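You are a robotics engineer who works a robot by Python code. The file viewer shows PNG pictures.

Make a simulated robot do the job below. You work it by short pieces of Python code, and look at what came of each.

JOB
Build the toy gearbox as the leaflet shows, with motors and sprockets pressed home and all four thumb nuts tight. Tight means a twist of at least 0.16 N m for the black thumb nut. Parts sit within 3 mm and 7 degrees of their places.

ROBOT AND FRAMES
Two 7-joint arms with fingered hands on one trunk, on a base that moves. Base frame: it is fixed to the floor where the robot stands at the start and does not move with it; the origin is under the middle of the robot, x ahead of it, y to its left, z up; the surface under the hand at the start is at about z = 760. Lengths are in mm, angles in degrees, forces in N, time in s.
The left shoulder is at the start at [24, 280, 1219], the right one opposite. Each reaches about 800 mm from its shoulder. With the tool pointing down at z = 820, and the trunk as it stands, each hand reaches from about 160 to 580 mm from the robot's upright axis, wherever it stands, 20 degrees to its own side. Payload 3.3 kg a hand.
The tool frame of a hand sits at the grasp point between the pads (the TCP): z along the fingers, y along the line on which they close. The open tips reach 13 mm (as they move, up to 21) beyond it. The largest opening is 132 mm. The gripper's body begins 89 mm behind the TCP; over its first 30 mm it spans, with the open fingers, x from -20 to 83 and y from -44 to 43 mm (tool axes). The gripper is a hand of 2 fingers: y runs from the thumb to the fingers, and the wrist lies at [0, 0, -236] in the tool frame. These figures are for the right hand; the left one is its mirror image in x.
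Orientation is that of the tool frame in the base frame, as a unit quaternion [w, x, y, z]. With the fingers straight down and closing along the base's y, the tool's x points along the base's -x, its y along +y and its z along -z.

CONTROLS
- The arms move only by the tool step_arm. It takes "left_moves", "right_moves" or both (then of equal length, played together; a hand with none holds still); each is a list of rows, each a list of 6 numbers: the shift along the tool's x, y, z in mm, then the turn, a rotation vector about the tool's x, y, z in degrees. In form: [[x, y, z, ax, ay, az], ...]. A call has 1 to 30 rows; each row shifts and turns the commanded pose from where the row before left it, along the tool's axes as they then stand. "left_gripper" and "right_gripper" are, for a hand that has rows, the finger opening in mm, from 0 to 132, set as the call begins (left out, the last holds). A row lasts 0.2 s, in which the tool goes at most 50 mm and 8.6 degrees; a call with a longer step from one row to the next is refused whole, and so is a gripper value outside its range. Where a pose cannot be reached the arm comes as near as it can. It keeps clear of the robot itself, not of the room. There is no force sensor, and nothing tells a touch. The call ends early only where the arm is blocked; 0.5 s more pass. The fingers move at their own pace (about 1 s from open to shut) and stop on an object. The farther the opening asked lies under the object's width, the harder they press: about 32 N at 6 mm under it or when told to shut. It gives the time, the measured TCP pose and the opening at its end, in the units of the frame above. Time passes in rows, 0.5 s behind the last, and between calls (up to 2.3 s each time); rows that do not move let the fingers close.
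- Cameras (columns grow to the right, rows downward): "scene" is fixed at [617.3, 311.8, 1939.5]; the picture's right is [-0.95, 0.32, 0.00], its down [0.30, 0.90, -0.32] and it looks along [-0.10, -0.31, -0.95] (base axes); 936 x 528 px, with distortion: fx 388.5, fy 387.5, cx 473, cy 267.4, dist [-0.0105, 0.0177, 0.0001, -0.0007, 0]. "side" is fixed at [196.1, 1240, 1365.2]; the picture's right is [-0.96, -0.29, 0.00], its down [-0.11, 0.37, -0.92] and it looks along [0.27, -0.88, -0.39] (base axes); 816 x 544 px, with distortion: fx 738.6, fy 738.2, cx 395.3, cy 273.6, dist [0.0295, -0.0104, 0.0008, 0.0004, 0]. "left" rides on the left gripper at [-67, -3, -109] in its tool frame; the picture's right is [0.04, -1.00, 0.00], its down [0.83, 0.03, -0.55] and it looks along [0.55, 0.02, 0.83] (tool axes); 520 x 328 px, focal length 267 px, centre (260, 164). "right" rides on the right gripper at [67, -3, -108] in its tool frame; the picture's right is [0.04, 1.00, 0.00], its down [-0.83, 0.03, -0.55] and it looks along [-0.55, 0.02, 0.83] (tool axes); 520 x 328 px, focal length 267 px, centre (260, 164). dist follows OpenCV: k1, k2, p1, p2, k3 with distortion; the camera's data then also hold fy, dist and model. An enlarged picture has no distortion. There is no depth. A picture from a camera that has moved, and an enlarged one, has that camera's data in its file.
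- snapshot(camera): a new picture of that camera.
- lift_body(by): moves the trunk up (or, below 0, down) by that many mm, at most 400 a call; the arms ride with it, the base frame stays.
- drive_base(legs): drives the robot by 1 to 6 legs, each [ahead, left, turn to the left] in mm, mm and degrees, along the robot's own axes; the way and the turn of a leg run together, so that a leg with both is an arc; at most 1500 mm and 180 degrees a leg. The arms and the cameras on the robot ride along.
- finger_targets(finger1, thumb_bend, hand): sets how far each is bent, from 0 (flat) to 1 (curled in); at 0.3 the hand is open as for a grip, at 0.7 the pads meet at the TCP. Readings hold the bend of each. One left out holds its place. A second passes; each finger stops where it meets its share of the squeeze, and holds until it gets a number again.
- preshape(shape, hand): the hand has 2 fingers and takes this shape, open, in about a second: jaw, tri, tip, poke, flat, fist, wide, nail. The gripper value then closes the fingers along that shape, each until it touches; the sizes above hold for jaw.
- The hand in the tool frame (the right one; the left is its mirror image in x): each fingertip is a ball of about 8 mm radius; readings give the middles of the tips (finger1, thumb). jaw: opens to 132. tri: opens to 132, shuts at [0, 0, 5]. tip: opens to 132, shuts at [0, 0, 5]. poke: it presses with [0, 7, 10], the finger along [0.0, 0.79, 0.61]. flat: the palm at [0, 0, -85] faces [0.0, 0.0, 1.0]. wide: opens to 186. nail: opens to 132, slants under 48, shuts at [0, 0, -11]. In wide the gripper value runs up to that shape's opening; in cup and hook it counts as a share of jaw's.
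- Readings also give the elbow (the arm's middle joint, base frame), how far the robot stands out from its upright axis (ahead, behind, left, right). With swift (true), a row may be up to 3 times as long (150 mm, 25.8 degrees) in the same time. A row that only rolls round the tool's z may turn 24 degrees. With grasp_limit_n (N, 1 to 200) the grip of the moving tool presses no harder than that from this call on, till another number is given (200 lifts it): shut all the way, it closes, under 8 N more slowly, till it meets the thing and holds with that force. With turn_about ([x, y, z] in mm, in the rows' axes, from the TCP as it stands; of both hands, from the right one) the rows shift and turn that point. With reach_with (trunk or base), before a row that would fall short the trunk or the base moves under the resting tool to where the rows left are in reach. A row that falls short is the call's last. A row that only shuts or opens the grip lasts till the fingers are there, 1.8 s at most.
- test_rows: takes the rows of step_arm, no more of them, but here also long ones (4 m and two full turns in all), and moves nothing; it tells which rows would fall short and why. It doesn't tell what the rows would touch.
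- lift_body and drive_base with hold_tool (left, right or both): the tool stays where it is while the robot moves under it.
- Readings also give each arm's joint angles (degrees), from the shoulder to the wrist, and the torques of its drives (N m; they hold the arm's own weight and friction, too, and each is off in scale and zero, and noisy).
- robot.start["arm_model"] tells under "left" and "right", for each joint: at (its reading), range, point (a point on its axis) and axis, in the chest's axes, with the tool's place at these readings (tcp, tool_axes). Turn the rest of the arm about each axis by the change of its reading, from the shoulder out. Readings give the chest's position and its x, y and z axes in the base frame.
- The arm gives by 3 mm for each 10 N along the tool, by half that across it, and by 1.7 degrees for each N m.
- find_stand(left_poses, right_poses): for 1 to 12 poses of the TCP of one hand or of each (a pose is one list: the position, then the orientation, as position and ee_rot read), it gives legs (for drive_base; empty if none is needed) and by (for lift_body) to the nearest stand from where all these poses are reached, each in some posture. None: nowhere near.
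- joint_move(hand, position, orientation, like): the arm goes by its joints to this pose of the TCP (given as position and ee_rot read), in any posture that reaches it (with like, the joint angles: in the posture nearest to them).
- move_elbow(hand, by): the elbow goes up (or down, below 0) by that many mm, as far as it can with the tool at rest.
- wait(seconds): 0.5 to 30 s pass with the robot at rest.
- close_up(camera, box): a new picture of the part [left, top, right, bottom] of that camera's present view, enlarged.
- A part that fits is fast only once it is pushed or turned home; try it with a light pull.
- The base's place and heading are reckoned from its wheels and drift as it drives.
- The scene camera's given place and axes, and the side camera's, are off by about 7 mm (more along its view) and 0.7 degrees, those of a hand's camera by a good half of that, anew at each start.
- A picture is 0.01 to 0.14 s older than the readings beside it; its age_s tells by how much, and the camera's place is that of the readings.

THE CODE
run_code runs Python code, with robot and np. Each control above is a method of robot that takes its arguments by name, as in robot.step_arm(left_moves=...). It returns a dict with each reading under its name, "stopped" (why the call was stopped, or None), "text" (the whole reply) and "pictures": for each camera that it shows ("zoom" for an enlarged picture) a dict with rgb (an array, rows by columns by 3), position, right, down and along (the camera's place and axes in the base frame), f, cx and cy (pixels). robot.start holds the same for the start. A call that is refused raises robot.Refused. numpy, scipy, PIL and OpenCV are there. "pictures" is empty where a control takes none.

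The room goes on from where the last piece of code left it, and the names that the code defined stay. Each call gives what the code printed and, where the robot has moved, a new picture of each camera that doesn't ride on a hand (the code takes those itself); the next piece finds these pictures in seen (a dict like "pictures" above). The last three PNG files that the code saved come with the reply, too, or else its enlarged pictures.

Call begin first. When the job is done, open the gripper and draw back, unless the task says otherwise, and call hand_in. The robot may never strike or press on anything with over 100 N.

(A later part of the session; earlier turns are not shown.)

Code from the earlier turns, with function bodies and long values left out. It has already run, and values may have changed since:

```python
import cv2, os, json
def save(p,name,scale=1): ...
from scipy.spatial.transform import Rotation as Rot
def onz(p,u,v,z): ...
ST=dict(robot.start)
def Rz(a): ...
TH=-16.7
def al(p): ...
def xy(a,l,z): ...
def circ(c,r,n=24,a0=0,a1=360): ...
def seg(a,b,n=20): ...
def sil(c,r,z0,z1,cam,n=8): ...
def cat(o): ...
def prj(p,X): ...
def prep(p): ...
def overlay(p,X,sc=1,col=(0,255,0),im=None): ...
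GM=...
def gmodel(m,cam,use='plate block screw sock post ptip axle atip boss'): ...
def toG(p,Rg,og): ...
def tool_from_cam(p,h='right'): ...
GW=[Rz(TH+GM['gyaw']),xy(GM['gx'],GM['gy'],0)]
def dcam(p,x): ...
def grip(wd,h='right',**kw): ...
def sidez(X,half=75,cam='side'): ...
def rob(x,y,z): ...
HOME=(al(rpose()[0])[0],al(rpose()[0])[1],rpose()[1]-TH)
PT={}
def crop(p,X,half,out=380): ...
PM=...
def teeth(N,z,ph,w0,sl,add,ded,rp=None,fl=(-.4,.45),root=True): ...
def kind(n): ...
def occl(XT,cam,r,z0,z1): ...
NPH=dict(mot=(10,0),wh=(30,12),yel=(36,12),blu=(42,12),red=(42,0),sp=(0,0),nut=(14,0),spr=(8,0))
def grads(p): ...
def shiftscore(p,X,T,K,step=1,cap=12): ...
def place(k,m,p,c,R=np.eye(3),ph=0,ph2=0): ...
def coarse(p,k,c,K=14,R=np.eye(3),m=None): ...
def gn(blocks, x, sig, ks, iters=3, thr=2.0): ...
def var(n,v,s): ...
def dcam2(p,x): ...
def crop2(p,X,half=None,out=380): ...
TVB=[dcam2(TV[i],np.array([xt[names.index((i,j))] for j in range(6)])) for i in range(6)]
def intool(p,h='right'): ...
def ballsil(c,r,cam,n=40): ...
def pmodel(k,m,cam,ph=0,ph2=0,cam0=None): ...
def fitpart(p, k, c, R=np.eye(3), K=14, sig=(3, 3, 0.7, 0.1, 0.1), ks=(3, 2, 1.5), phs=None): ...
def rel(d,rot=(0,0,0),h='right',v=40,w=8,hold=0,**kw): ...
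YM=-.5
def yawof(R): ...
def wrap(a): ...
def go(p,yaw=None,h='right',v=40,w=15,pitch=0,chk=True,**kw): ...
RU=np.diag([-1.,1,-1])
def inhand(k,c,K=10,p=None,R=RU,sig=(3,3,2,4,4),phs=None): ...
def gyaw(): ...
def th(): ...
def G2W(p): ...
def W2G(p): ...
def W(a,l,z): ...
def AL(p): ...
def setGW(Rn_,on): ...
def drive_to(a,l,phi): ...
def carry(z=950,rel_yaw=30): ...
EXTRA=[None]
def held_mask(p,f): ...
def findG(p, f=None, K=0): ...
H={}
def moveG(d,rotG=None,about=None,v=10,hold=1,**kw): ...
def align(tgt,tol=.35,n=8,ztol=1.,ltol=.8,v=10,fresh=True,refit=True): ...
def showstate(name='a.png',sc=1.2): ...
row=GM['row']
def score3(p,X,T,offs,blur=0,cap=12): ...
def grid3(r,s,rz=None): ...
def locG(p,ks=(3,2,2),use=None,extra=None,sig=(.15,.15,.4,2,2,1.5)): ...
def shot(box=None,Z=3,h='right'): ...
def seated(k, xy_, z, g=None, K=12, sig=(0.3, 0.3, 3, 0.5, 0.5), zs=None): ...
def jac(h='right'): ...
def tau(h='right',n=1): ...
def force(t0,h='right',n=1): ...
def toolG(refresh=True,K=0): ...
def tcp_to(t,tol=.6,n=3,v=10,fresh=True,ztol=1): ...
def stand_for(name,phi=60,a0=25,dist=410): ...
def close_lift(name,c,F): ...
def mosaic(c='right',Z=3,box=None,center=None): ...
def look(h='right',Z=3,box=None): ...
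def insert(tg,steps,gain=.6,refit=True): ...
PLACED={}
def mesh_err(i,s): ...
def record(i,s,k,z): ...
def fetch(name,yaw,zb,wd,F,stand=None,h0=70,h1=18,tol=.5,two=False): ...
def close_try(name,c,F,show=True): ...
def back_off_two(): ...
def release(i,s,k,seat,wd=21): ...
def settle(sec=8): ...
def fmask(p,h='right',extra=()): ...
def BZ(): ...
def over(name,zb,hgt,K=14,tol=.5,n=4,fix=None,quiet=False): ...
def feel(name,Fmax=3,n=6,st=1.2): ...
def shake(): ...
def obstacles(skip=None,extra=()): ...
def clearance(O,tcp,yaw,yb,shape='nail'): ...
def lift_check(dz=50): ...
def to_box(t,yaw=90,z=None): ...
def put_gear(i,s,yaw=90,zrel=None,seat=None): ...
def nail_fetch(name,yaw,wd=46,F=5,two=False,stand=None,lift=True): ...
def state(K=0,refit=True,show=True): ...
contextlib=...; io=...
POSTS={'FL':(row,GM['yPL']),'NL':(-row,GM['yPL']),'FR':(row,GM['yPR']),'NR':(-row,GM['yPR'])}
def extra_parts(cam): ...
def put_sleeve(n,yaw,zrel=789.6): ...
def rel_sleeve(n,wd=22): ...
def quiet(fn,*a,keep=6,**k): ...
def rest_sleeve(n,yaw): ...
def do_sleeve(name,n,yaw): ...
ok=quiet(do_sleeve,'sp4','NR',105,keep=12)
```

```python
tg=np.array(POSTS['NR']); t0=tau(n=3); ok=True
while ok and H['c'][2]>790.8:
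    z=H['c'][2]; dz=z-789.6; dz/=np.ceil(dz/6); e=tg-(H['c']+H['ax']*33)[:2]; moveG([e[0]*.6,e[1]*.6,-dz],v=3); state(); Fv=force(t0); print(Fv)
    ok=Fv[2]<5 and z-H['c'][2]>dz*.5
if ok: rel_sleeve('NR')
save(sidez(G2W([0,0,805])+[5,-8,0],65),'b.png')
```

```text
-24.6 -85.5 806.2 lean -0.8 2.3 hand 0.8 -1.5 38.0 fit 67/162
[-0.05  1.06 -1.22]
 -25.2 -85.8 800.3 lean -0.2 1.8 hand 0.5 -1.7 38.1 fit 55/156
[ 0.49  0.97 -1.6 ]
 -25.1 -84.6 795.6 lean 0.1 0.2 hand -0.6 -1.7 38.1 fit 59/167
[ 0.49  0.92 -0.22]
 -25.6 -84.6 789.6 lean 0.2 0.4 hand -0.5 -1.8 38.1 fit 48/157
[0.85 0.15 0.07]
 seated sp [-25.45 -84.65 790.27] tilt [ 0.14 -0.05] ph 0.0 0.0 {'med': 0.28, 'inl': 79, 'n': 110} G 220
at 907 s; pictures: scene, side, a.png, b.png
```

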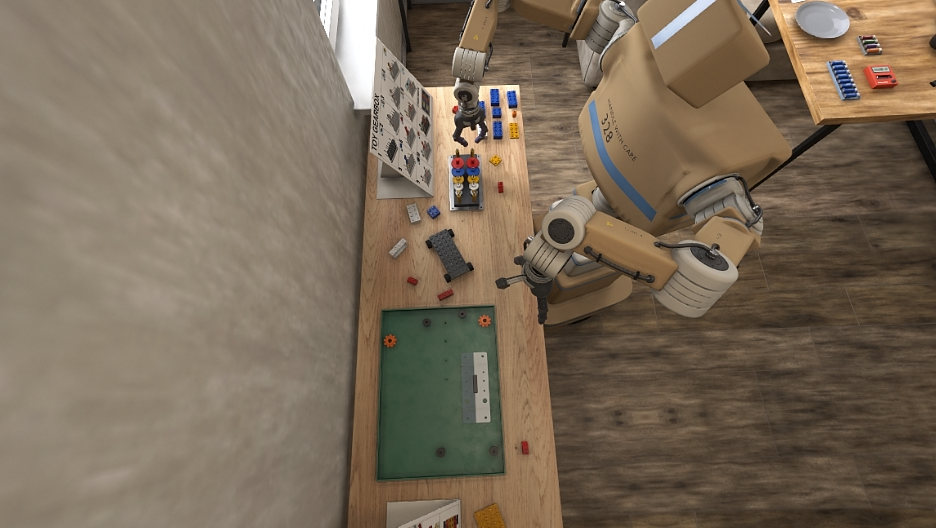

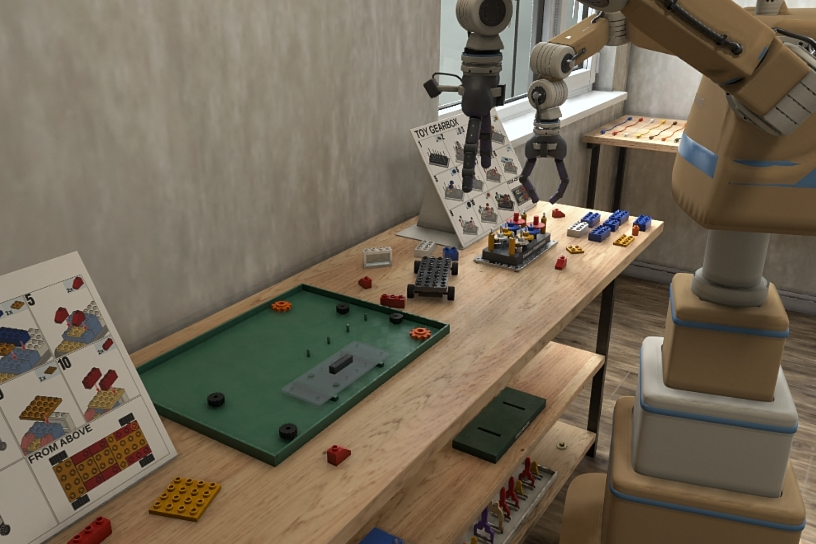

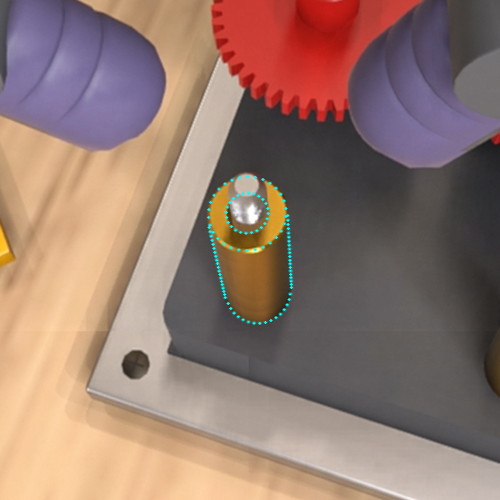

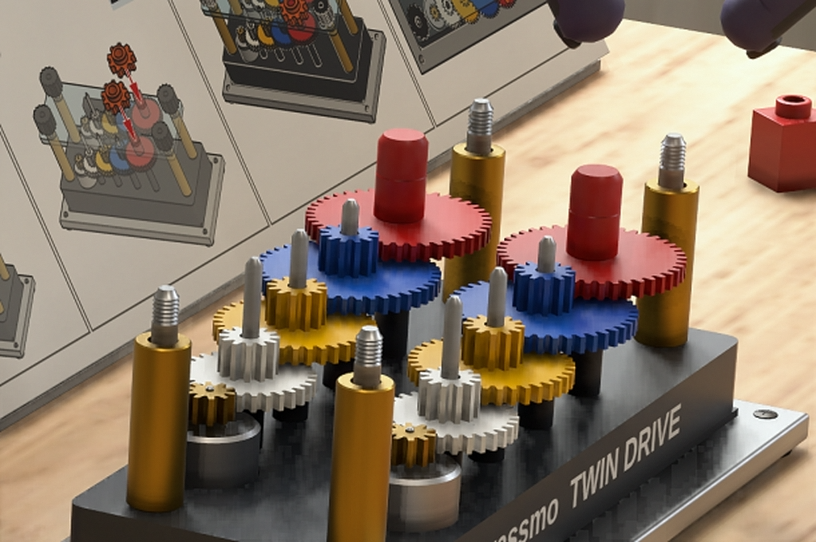

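```python
PM.update(ct=3.,cx=35.,cy=96.,chp=3.4,cha=2.4,chb=6.5,hx=4.5,hy=24.,hz=17.,hy0=0.)
_pm2=pmodel
def pmodel(k,m,cam,ph=0,ph2=0,cam0=None):
    if k!='cov': return _pm2(k,m,cam,ph,ph2)
    o=[]; t=m['ct']
    for s in(-1,1):
        for y,r,n in[(GM['yPL'],m['chp'],20),(GM['yPR'],m['chp'],20),(GM['y1'],m['cha'],16),(GM['y2'],m['cha'],16),(GM['y3'],m['cha'],16),(GM['y4'],m['chb'],30)]: o.append(circ([s*row,y,t],r,n))
        o.append(seg([s*m['cx'],-88,t],[s*m['cx'],88,t],40)); o.append(seg([-28,s*m['cy'],t],[28,s*m['cy'],t],20))
        o.append(seg([s*m['hx'],m['hy0']-21,m['hz']],[s*m['hx'],m['hy0']+21,m['hz']],12)); o.append(seg([-3,m['hy0']+s*m['hy'],m['hz']],[3,m['hy0']+s*m['hy'],m['hz']],6))
    X,T=cat(o); return X@Rz(ph).T,T@Rz(ph).T
NPH['cov']=(0,0)
c0=xy(485.1,436.2,773.8); best=[]
for i in(0,1,5):
    v=TVB[i]; b=None
    for a in np.arange(-3,3.1,.5):
        s_,d=shiftscore(v,*place('cov',PM,v,c0,np.eye(3),TH+180+a),20)
        if b is None or s_>b[0]: b=(s_,d,a)
    u=prj(v,(c0+[0,0,3])[None])[0]+b[1]; cc=onz(v,*u,776.8)-[0,0,3]; print(i,b,al(cc)); best.append((cc,b[2]))
sk='cx cy chp cha chb hx hy hz hy0'.split(); blocks=[]
for i in(0,1,4,5):
    def fn(x,i=i):
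        m=dict(PM); m.update(zip(sk,x[4:])); return (TVB[i],)+place('cov',m,TVB[i],x[:3],np.eye(3),x[3])
    blocks.append((list(range(4+len(sk))),fn))
xc,info,sd=gn(blocks,np.r_[best[0][0],TH+180+best[0][1],[PM[a] for a in sk]],np.r_[3,3,3,2,[2]*len(sk)],(6,5,4,3,2,2),thr=1.5); print(info,al(xc[:3]),xc[3]-TH,dict(zip(sk,np.round(xc[4:],2))))
p,X,T=blocks[0][1](xc); save(overlay(p,X,1.6)[0:850,1000:1700][::-1,::-1],'a.png'); p,X,T=blocks[3][1](xc); save(overlay(p,X,1.3)[::-1,::-1][300:1280,300:1900],'b.png',.8)
```

```text
0 (357.9531555175781, array([1., 3.]), np.float64(0.5)) [484.75 437.   773.8 ]
1 (308.78363037109375, array([1., 4.]), np.float64(0.5)) [484.53 437.1  773.8 ]
5 (378.4321594238281, array([-4.,  2.]), np.float64(0.5)) [484.37 437.52 773.8 ]
{'med': 0.5, 'inl': 375, 'n': 1568} [484.73 437.22 774.28] 180.49287339963686 {'cx': np.float64(35.31), 'cy': np.float64(96.08), 'chp': np.float64(3.45), 'cha': np.float64(2.38), 'chb': np.float64(6.61), 'hx': np.float64(4.89), 'hy': np.float64(24.0), 'hz': np.float64(17.18), 'hy0': np.float64(-0.0)}
at 907 s; pictures: a.png, b.png
```

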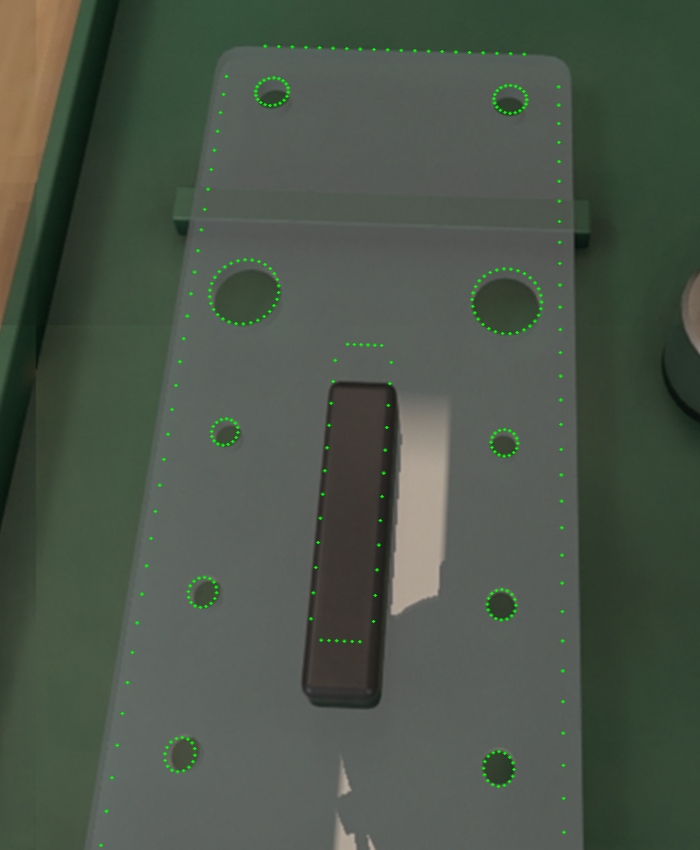

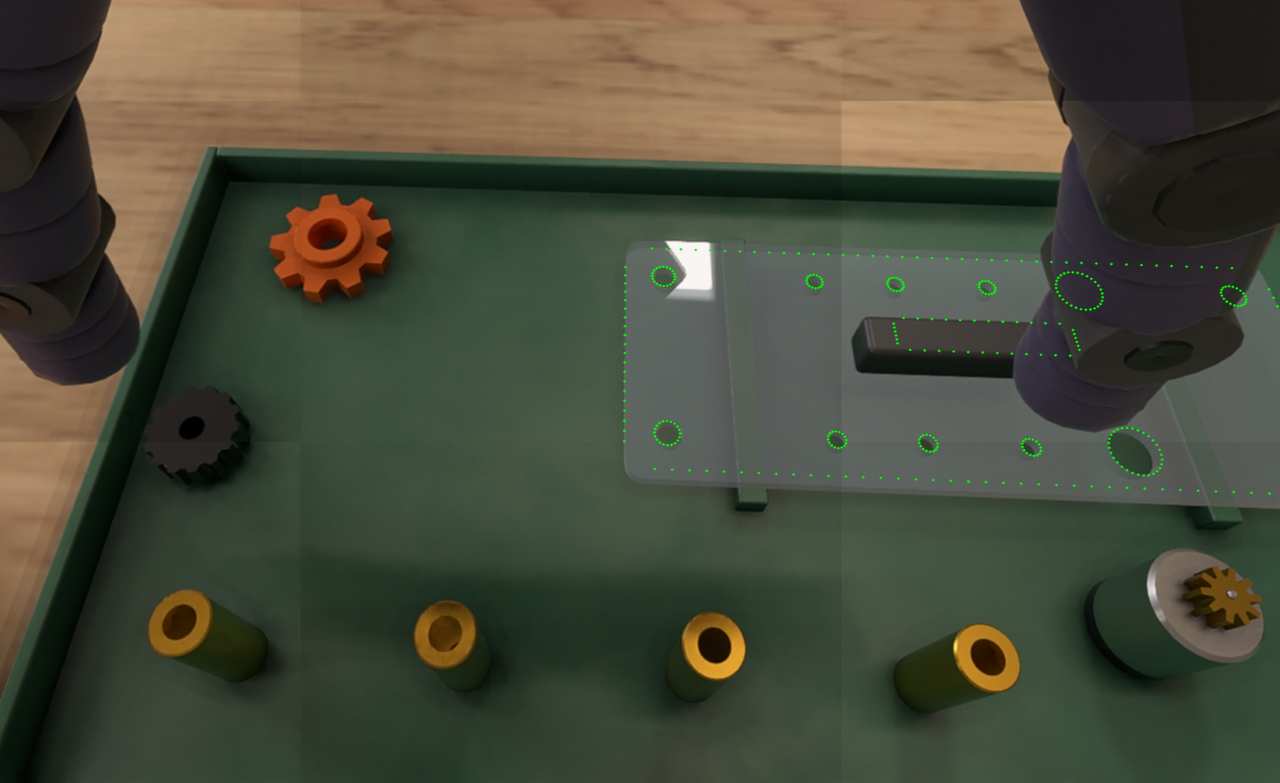

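```python
PM.update(dict(zip(sk,map(float,xc[4:])))); PM.update(cx=37.3,hy0=7.7,hy=25.,hx=5.)
xc,info,sd=gn(blocks,np.r_[xc[:4],[PM[a] for a in sk]],np.r_[1,1,1,1,[1.5]*len(sk)],(5,4,3,2,2),thr=1.5); print(info,al(xc[:3]),xc[3]-TH,dict(zip(sk,np.round(xc[4:],2).tolist())))
PM.update(dict(zip(sk,map(float,xc[4:]))))
a_,l_,ZC=al(xc[:3]); PT['cover']=W(a_,l_,ZC)
def fitcov(p,c,R,ph,sig,K=0,ks=(4,3,2,2)):
    c=np.array(c,float)
    if K:
        b=None
        for a in np.arange(-2,2.1,.5):
            s_,d=shiftscore(p,*place('cov',PM,p,c,R,ph+a),K,cap=6)
            if b is None or s_>b[0]: b=(s_,d,a)
        u=prj(p,c[None])[0]+b[1]; c=onz(p,*u,c[2]); ph+=b[2]
    def fn(x): return (p,)+place('cov',PM,p,x[:3],R@Rot.from_rotvec([x[3],x[4],0],degrees=True).as_matrix(),x[5])
    x,info,sd=gn([(list(range(6)),fn)],np.r_[c,0,0,ph],np.array(sig,float),ks,thr=1.5)
    return dict(c=x[:3],R=R@Rot.from_rotvec([x[3],x[4],0],degrees=True).as_matrix(),ph=x[5],ph2=0,info=info,X=fn(x)[1],p=p,sd=sd,tilt=x[3:5],k='cov')
grip(50,grasp_limit_n=25); carry(); drive_to(*stand_for('cover',65,28))
go(PT['cover']+[0,0,100],th()+180); print(ST['right_joint angles']); go(PT['cover']+[0,0,90],th()+270.5); print(ST['right_joint angles'])
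p=shot(); f=fitcov(p,PT['cover'],np.eye(3),th()+180.5,(3,3,1.5,.1,.1,1),K=45); print(f['info'],AL(f['c']),f['ph']-th())
save(overlay(p,f['X'],1)[::-1,::-1],'a.png')
```

```text
{'med': 0.41, 'inl': 536, 'n': 1568} [484.87 437.11 774.55] 180.509224497461 {'cx': 37.97, 'cy': 95.98, 'chp': 3.38, 'cha': 2.34, 'chb': 6.65, 'hx': 4.88, 'hy': 24.61, 'hz': 17.15, 'hy0': 7.31}
stand [ 26.08 183.01] 64.7
[103.7, 34.0, -124.0, 91.2, -62.6, 9.8, -58.5]
[103.6, 32.1, -127.9, 89.9, -59.1, 10.4, -148.7]
{'med': 0.58, 'inl': 176, 'n': 392} [485.22 439.66 774.79] 180.89749933185234
at 921 s; pictures: scene, side, a.png
```

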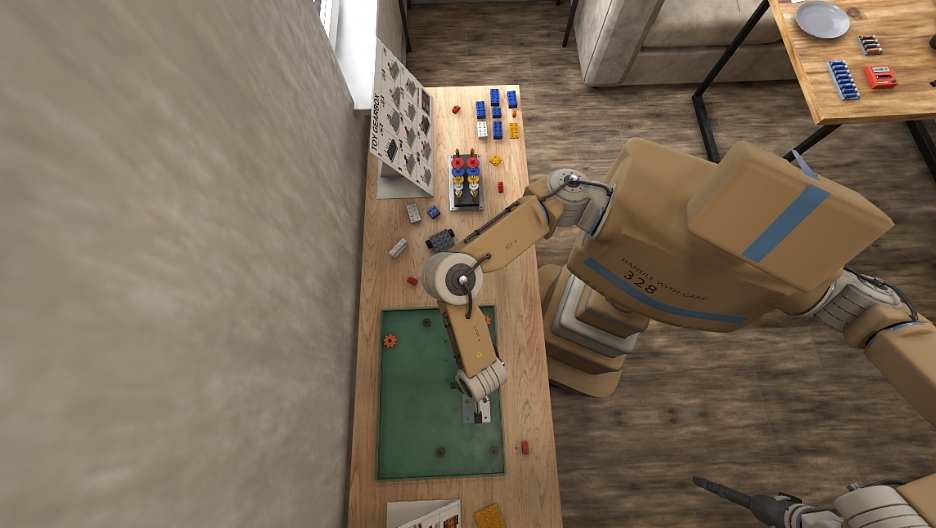

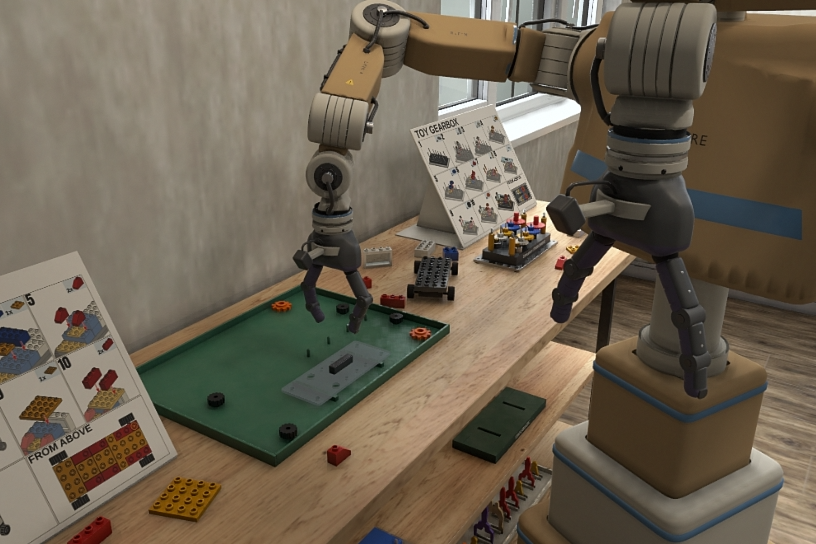

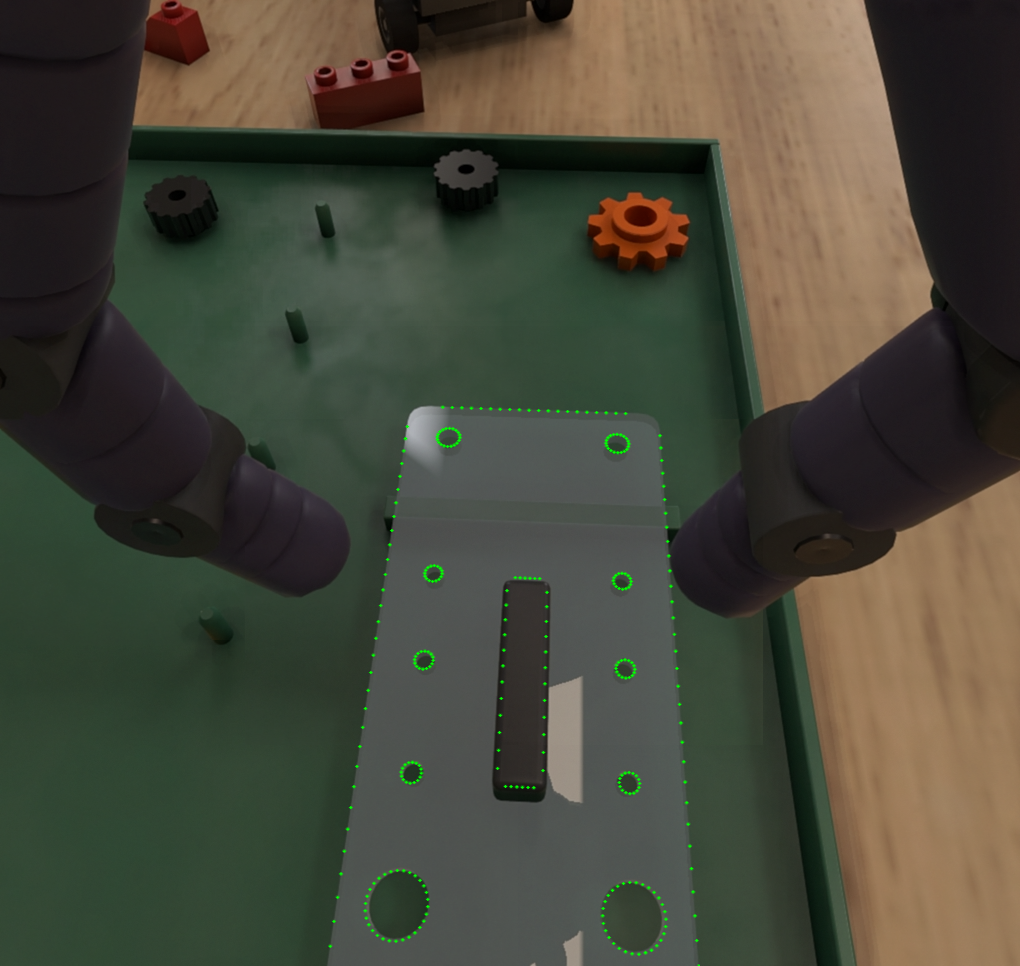

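```python
_pm3=pmodel
def pmodel(k,m,cam,ph=0,ph2=0,cam0=None):
    if k!='cov': return _pm2(k,m,cam,ph,ph2)
    o=[]; t=m['ct']
    for s in(-1,1):
        for z in(0,t):
            for y,r,n in[(GM['yPL'],m['chp'],20),(GM['yPR'],m['chp'],20),(GM['y1'],m['cha'],14),(GM['y2'],m['cha'],14),(GM['y3'],m['cha'],14),(GM['y4'],m['chb'],30)]: o.append(circ([s*row,y,z],r,n))
            o.append(seg([s*m['cx'],-88,z],[s*m['cx'],88,z],30)); o.append(seg([-28,s*m['cy'],z],[28,s*m['cy'],z],16))
        o.append(seg([s*m['hx'],m['hy0']-21,m['hz']],[s*m['hx'],m['hy0']+21,m['hz']],12)); o.append(seg([-3,m['hy0']+s*m['hy'],m['hz']],[3,m['hy0']+s*m['hy'],m['hz']],6))
    X,T=cat(o); return X@Rz(ph).T,T@Rz(ph).T
def overcov(hgt,tol=.6,n=3,K=12):
    global fc
    for i in range(n+1):
        p=shot(); fc=fitcov(p,fc['c'],np.eye(3),fc['ph'],(3,3,1.5,.1,.1,1),K=K); tp,tR=tool_from_cam(p)
        d=tR.T@(fc['c']+Rz(fc['ph'])@[0,1.5,12.3+hgt]-tp)-[0,YM,5]; e=wrap(fc['ph']+90-yawof(tR)); print(hgt,d,round(e,2),fc['info'],round(fc['c'][2],1))
        if (np.abs(d[:2]).max()<tol and abs(d[2])<max(tol,.7) and abs(e)<.6) or i==n: return d
        rel(d*(1 if np.linalg.norm(d)>1.5 else .7),[0,0,-e if abs(e)>.5 else 0],v=12,hold=1)
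fc=f; grip(26); d=overcov(20,tol=1.2,n=2); rel(d*.7+[0,0,20],v=6,hold=1); d=overcov(0)
p=fc['p']; save(overlay(p,fc['X'],1.5)[::-1,::-1][400:1449,250:1300],'a.png')
```

```text
20 [ 0.94 -3.24 53.57] 0.33 {'med': 0.66, 'inl': 229, 'n': 668} 773.2
20 [-0.79  0.97 -0.64] 0.3 {'med': 0.72, 'inl': 192, 'n': 668} 773.2
0 [-1.02 -0.57  0.29] 0.33 {'med': 0.73, 'inl': 179, 'n': 668} 772.7
0 [-0.48 -0.26  0.31] 0.3 {'med': 0.7, 'inl': 180, 'n': 668} 773.2
at 925 s; pictures: scene, side, a.png
```

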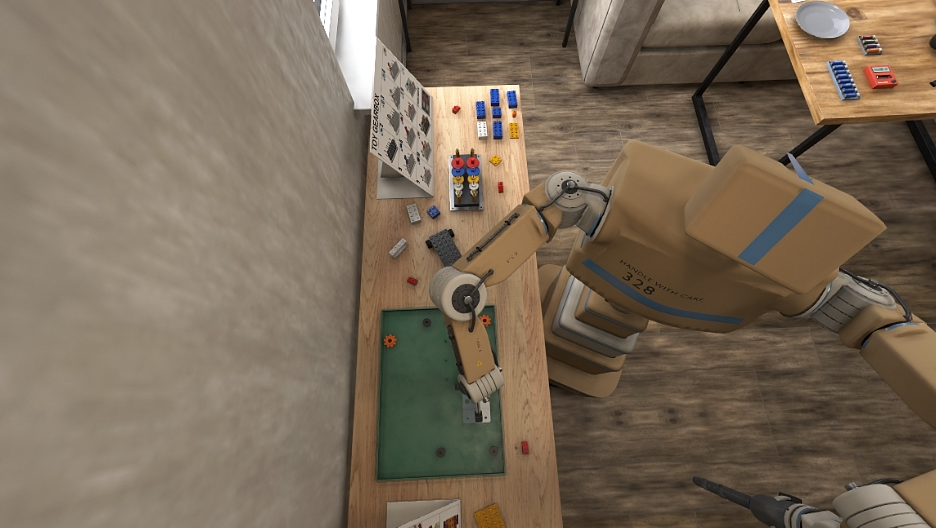

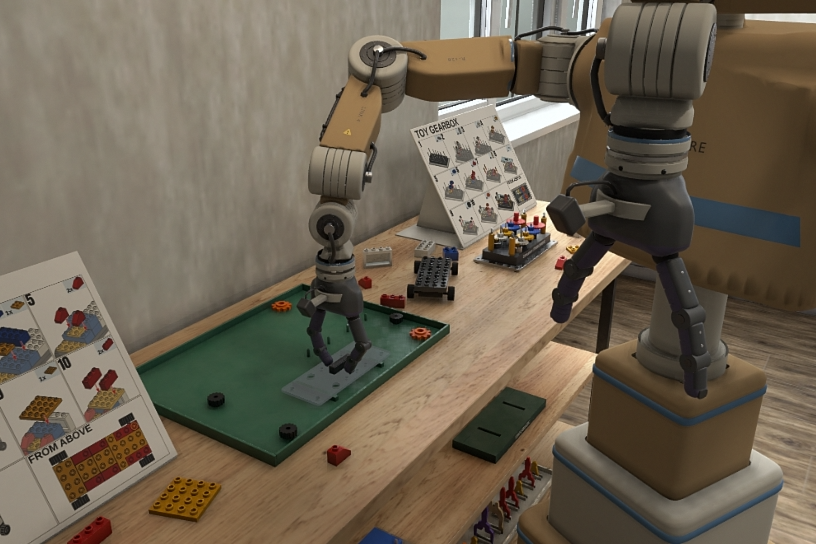

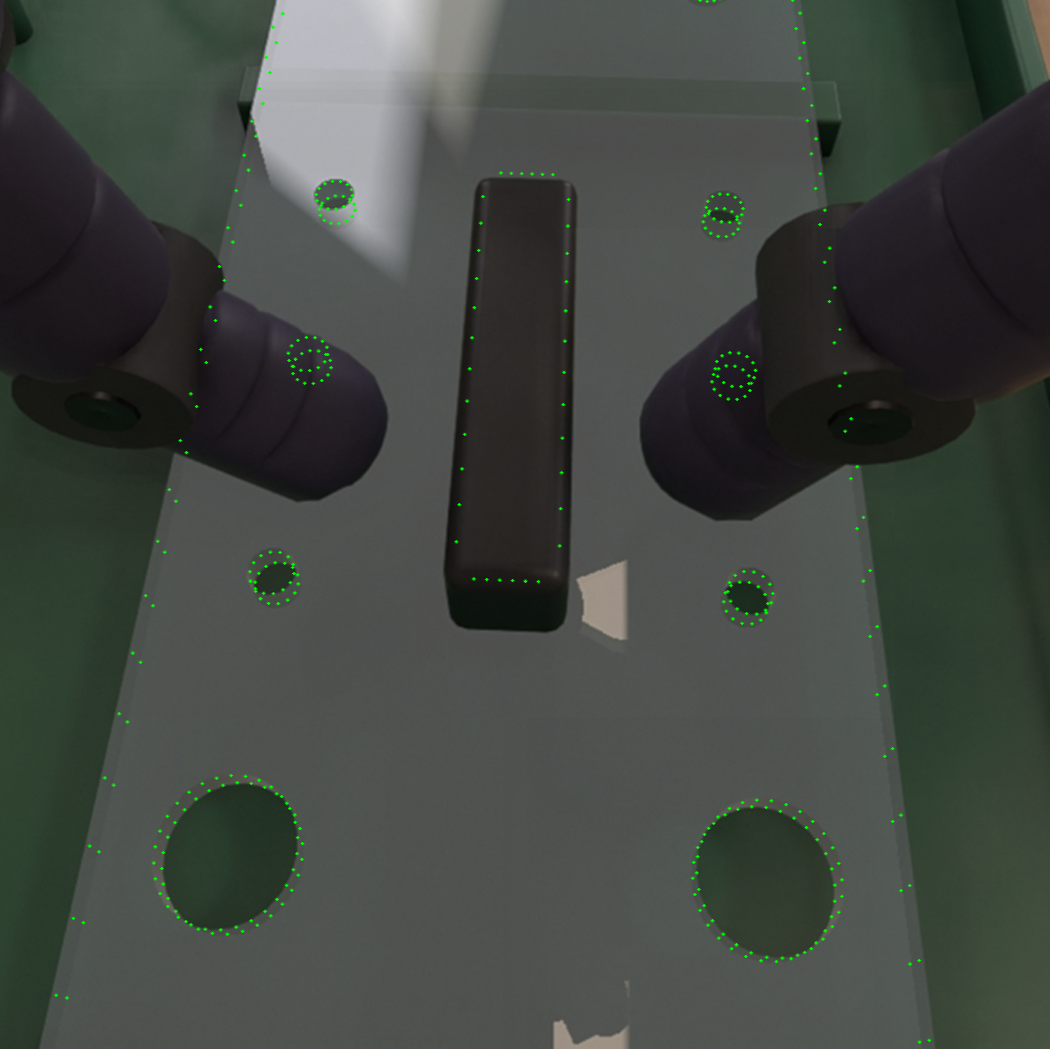

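```python
def pmodel(k,m,cam,ph=0,ph2=0,cam0=None):
    if k!='cov': return _pm2(k,m,cam,ph,ph2)
    o=[]; t=m['ct']; cm=Rz(-ph)@cam
    for s in(-1,1):
        for y,r,n in[(GM['yPL'],m['chp'],9),(GM['yPR'],m['chp'],9),(GM['y1'],m['cha'],7),(GM['y2'],m['cha'],7),(GM['y3'],m['cha'],8),(GM['y4'],m['chb'],18)]:
            d=cm[:2]-[s*row,y]; a=np.degrees(np.arctan2(d[1],d[0])); off=t*np.linalg.norm(d)/cm[2]; w_=max(np.degrees(np.arccos(min(off/2/r,1)))-8,8)
            o.append(circ([s*row,y,t],r,n,a-w_,a+w_)); o.append(circ([s*row,y,0],r,n,a+180-w_,a+180+w_))
        z=t if s*cm[0]<m['cx'] else 0; o.append(seg([s*m['cx'],-88,z],[s*m['cx'],88,z],40))
        z=t if s*cm[1]<m['cy'] else 0; o.append(seg([-28,s*m['cy'],z],[28,s*m['cy'],z],20))
    X,T=cat(o); return X@Rz(ph).T,T@Rz(ph).T
sk='ct cx cy chp cha chb'.split(); blocks=[]
for i in(0,1,4,5):
    def fn(x,i=i):
        m=dict(PM); m.update(zip(sk,x[4:])); return (TVB[i],)+place('cov',m,TVB[i],x[:3],np.eye(3),x[3])
    blocks.append((list(range(10)),fn))
def fn(x):
    m=dict(PM); m.update(zip(sk,x[4:])); return (fc['p'],)+place('cov',m,fc['p'],x[:3],np.eye(3),x[3])
blocks.append(([10,11,12,13]+list(range(4,10)),fn))
xc2,info,sd=gn(blocks,np.r_[xc[:4]-[0,0,1,0],[PM[a] for a in sk],fc['c'],fc['ph']],np.r_[1,1,2,1,[1]*6,1,1,2,1],(5,4,3,2,2),thr=1.5); print(info,al(xc2[:3]),dict(zip(sk,np.round(xc2[4:10],2).tolist())),xc2[10:]-np.r_[fc['c'],fc['ph']])
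PM.update(dict(zip(sk,map(float,xc2[4:10])))); fc['c']=xc2[10:13]; fc['ph']=xc2[13]
d=overcov(0,n=0,K=0)
p=fc['p']; save(overlay(p,fc['X'],1.3)[::-1,::-1][200:1255,200:1150],'a.png')
```

```text
{'med': 0.39, 'inl': 723, 'n': 1760} [484.67 437.19 773.17] {'ct': 4.23, 'cx': 38.09, 'cy': 95.98, 'chp': 3.63, 'cha': 2.58, 'chb': 6.68} [ 0.01 -0.   -0.72  0.01]
0 [-0.47 -0.26  1.01] 0.31 {'med': 0.23, 'inl': 205, 'n': 352} 772.5
at 925 s; pictures: a.png
```

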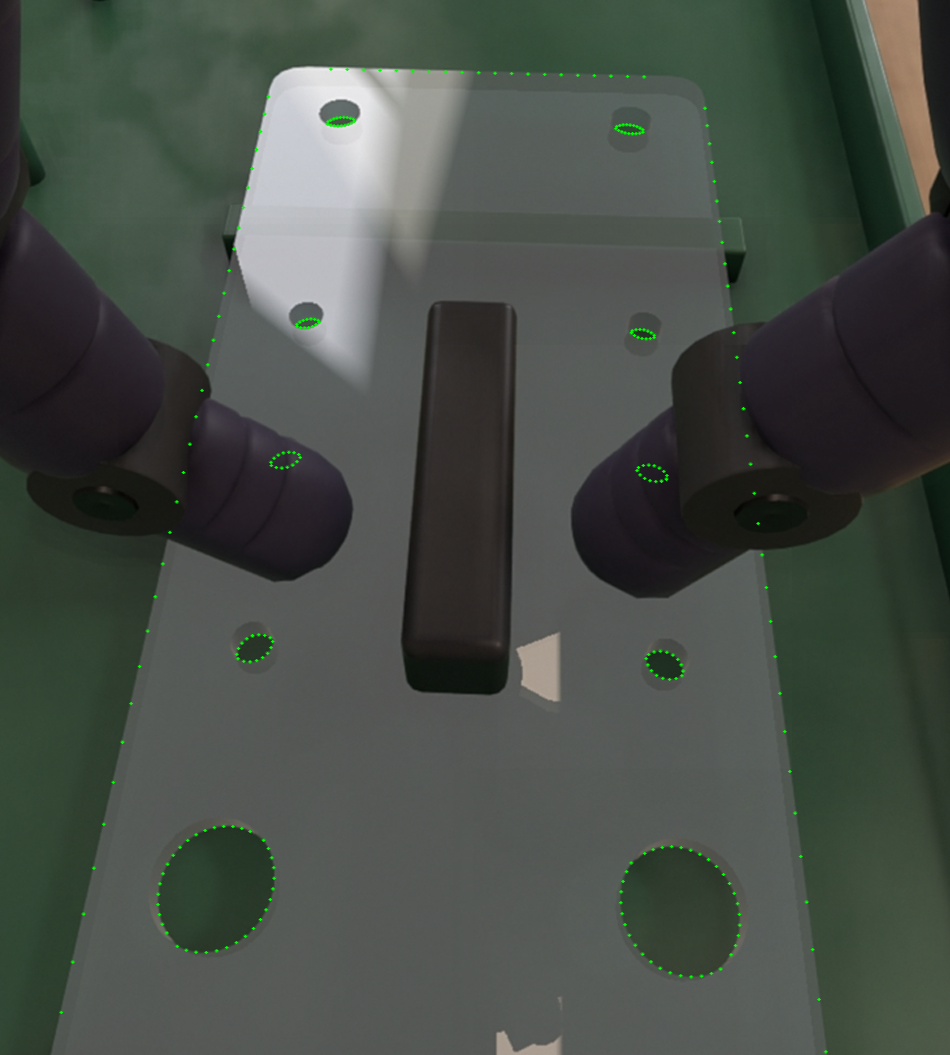

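```python
def covhand(a,p=None,K=0,sig=(2,2,1.5,2,2,2)):
    if p is None: p=shot()
    f=fitcov(intool(p),a['c'],a['R'],a['ph'],sig,K=K,ks=(6,4,3,2,2)); f['shot']=p; f['lean']=np.degrees(f['R'][:2,2])
    print(' cover in hand',f['c'],'lean',f['lean'],'ph',round(f['ph'],2),f['info'],'w',ST['right_grip_width']); return f
tp,tR=tool_from_cam(fc['p']); e=tR.T@Rz(fc['ph'])@[1,0,0]; e=RU.T@e
a=dict(c=tR.T@(fc['c']-tp),R=RU,ph=np.degrees(np.arctan2(e[1],e[0]))); print(a)
grip(0,grasp_limit_n=25); h=covhand(a,K=10)
for dz in(4,8):
    rel([0,0,-dz],v=3,hold=3); h=covhand(h,K=10)
save(overlay(h['p'],h['X'],1)[::-1,::-1],'a.png',.8)
```

```text
{'c': array([ 1.08, -0.84, 18.3 ]), 'R': array([[-1.,  0.,  0.],
       [ 0.,  1.,  0.],
       [ 0.,  0., -1.]]), 'ph': np.float64(-89.68885365424181)}
 cover in hand [ 1.44 -1.06 18.87] lean [-0.23  0.35] ph -89.67 {'med': 0.28, 'inl': 180, 'n': 352} w 6.4
 cover in hand [ 1.45 -0.81 17.54] lean [-0.11  0.38] ph -89.73 {'med': 0.28, 'inl': 178, 'n': 352} w 8.5
 cover in hand [ 1.45 -0.81 17.54] lean [-0.12  0.38] ph -89.73 {'med': 0.3, 'inl': 178, 'n': 352} w 8.5
at 929 s; pictures: scene, side, a.png
```

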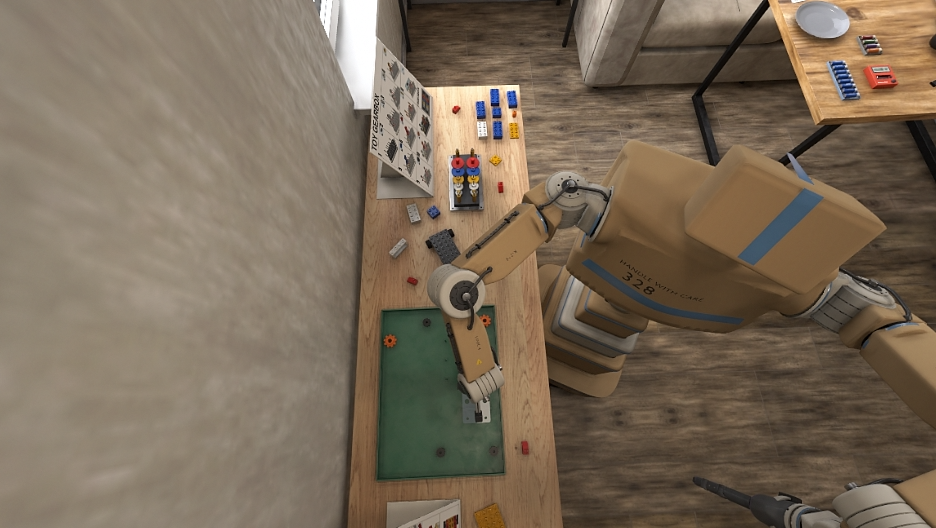

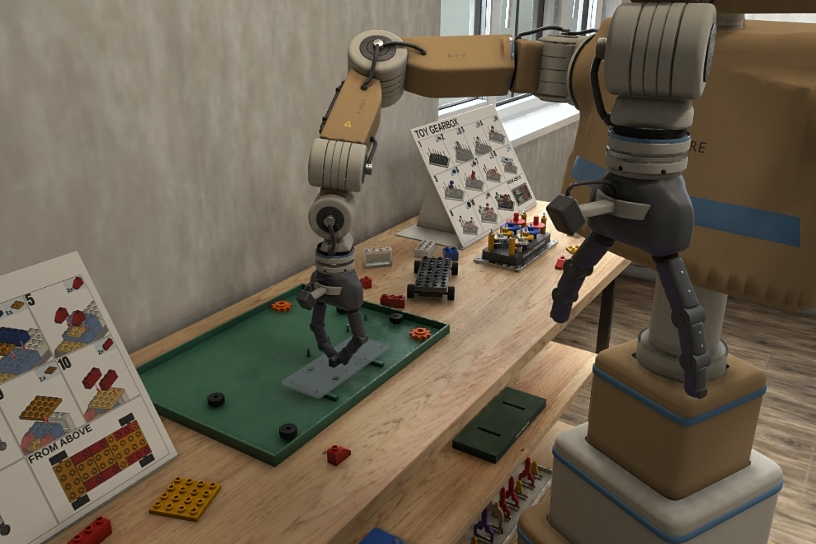

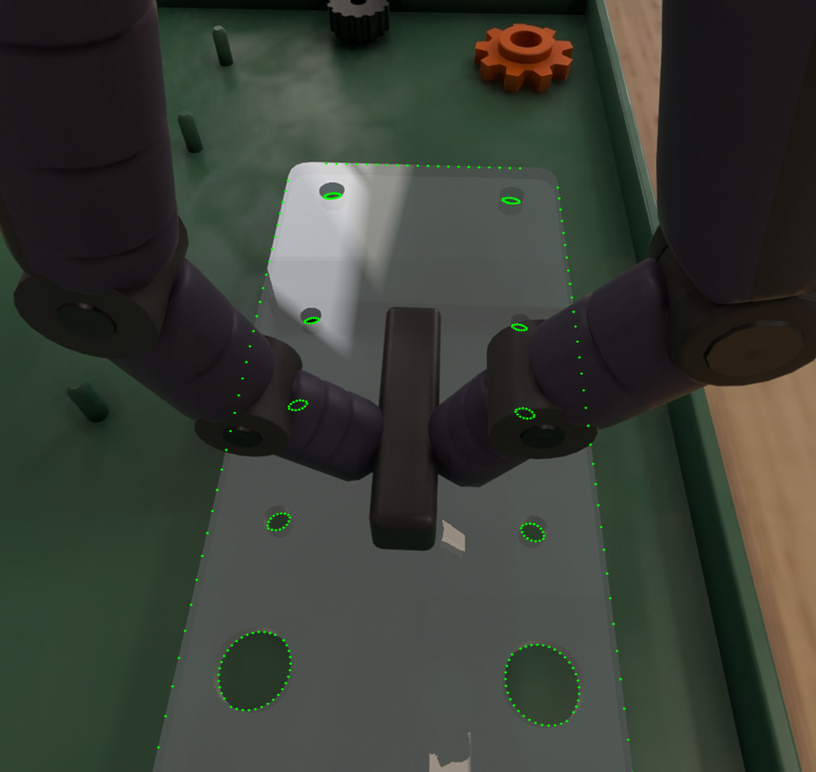

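```python
rel([0,0,-50],v=8); h=covhand(h); H['f']=h
GUSE='plate block screw ptip atip'
def extra_parts(cam):
    o=[]
    for s in(-1,1):
        for i,z0_ in((1,818),(2,823),(3,828)): o.append(sil(np.array([s*row,GM['y%d'%i],0]),GM['rA'],z0_,832,cam,4))
        for y in(GM['yPL'],GM['yPR']): o.append(sil(np.array([s*row,y,0]),GM['rP'],830,837,cam,4))
        for i in(3,4):
            P_=PLACED[(i,s)]; X,T=teeth(42,0,P_['ph'],PM['w0'],PM['sl'],PM['add'],PM['ded'],fl=(0,),root=False); X=X+[s*row,GM['y%d'%i],803.2+5.6*(i-1)+PM['gt']]
            if i==3: ok=np.hypot(X[:,0]-s*row,X[:,1]-GM['y4'])>26; X,T=X[ok],T[ok]
            o.append((X[::2],T[::2]))
    return cat(o)
EXTRA[0]=extra_parts
def cstate(K=0):
    p=shot(); h=covhand(H['f'],p); H['f']=h; g=findG(p,None,K); H['g']=g
    c=g['tp']+g['tR']@h['c']; Rc_=g['tR']@h['R']@Rz(h['ph']); H['c']=c; H['Rc']=Rc_; H['rv']=Rot.from_matrix(Rc_).as_rotvec(degrees=True)
    print('cover in G',c,'rot',H['rv'],g['info'])
def calign(z,tol=.4,rtol=.2,ttol=.5,n=6,fresh=True):
    for i in range(n+1):
        if i or fresh: cstate()
        e=np.array([0,0,z])-H['c']; rv=-H['rv'].copy()
        if np.hypot(*e[:2])<tol and abs(e[2])<1 and abs(rv[2])<rtol and np.hypot(*rv[:2])<ttol: return True
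        if i==n: return False
        assert H['g']['info']['inl']>60 and np.linalg.norm(rv)<8
        if abs(rv[2])<rtol*.7: rv[2]=0
        if np.hypot(*rv[:2])<ttol*.7: rv[:2]=0
        if abs(e[2])<.6: e[2]=0
        moveG(e*(1 if np.linalg.norm(e)>1.5 else .7),rv,v=8)
carry(); drive_to(*HOME); go(G2W([0,0,900]),gyaw()+90); cstate(K=70); showstate(sc=.9)
```

```text
cover in hand [ 1.46 -0.81 17.51] lean [-0.14  0.38] ph -89.72 {'med': 0.3, 'inl': 177, 'n': 352} w 8.5
stand [  23.5  -122.14] 18.4
 cover in hand [ 1.38 -0.93 17.46] lean [-0.19  0.55] ph -89.73 {'med': 0.29, 'inl': 162, 'n': 352} w 8.4
 G search [-0.31  0.3   0.  ] 0 97
cover in G [  1.69  -1.95 883.56] rot [-0.42 -0.28  0.34] {'med': 0.34, 'inl': 142, 'n': 768}
at 943 s; pictures: scene, side, a.png
```

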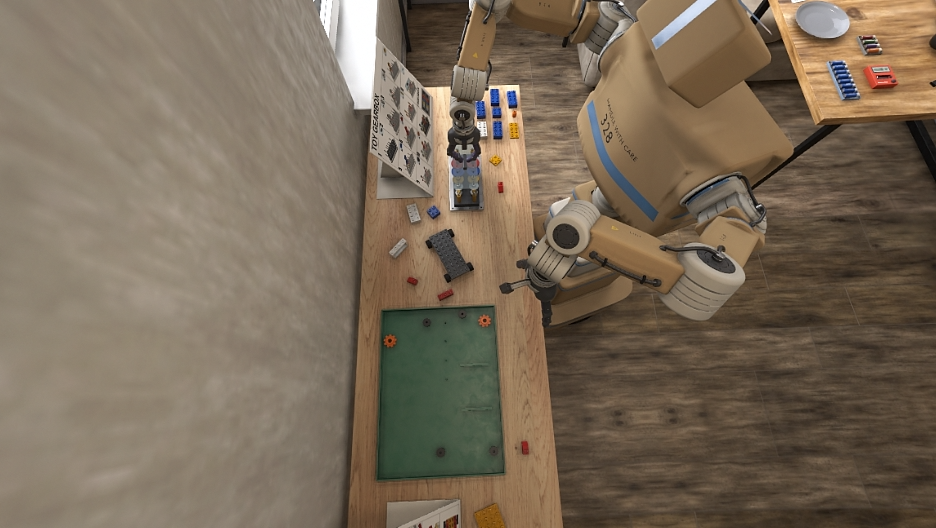

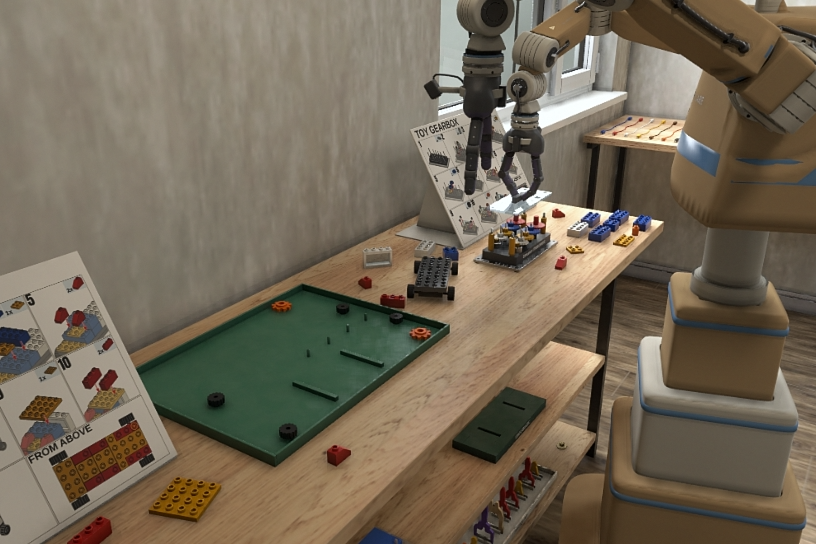

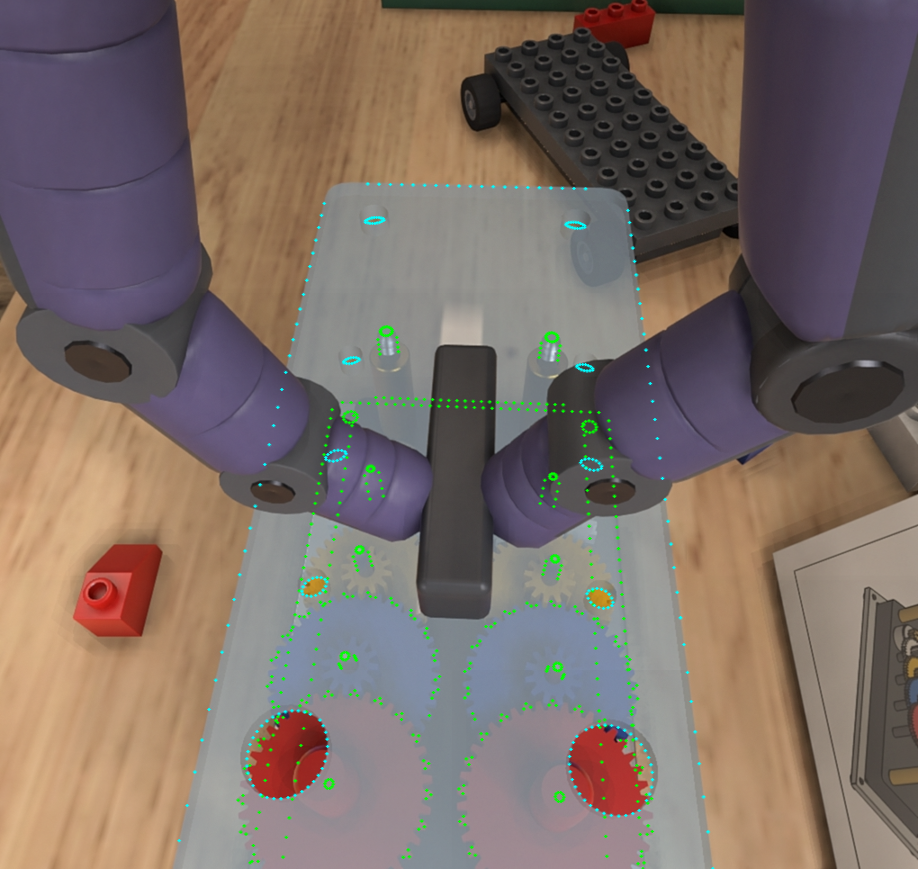

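```python
THR=[1.0]
def locG(p,ks=(3,2,2),use=None,extra=None,sig=(.15,.15,.4,2,2,1.5)):
    prep(p); grads(p); q=toG(p,*GW); X,T=gmodel(GM,q['position'],use or GUSE)
    if extra is not None: X,T=cat([(X,T),extra(q['position'])])
    o=grid3(3,.4,2.8); d=o[score3(q,X,T,o,1.5,cap=THR[0]*4).argmax()]; o=d+grid3(.6,.15); d=o[score3(q,X,T,o,cap=THR[0]*4).argmax()]
    x,info,sd=gn([(list(range(6)),lambda x:(dcam(q,x),X,T))],np.r_[0,0,0,-d],np.array(sig),(3,2.5,2),thr=THR[0])
    o=dcam(q,x); o['X']=X; o['T']=T; o['info']=info; o['dx']=x; o['sd']=sd; return o
def stretch(im):
    lab=cv2.cvtColor(np.ascontiguousarray(im),cv2.COLOR_RGB2LAB); lab[...,0]=cv2.createCLAHE(5,(6,6)).apply(lab[...,0]); return cv2.cvtColor(lab,cv2.COLOR_LAB2RGB)
def showc(name='a.png',sc=1.3,cropb=(180,966,180,850)):
    g=dict(H['g']); g['rgb']=stretch(g['rgb']); im=overlay(g,g['X'],sc); im=overlay(H['f']['p'],H['f']['X'],sc,(0,255,255),im)[::-1,::-1]
    a,b,c_,d=[int(v*sc) for v in cropb]; save(im[a:b,c_:d],name)
print(calign(856,tol=.8,rtol=.3,n=3)); showc(sc=1.6)
```

```text
cover in hand [ 1.38 -0.93 17.45] lean [-0.19  0.54] ph -89.73 {'med': 0.31, 'inl': 161, 'n': 352} w 8.4
cover in G [  1.63  -1.99 883.63] rot [-0.44 -0.31  0.3 ] {'med': 0.41, 'inl': 244, 'n': 768}
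 cover in hand [ 1.36 -0.93 17.52] lean [-0.12  0.59] ph -89.73 {'med': 0.33, 'inl': 174, 'n': 352} w 8.4
cover in G [  0.58  -0.16 855.2 ] rot [ 0.08 -0.13  0.28] {'med': 0.42, 'inl': 183, 'n': 768}
True
at 944 s; pictures: scene, side, a.png
```

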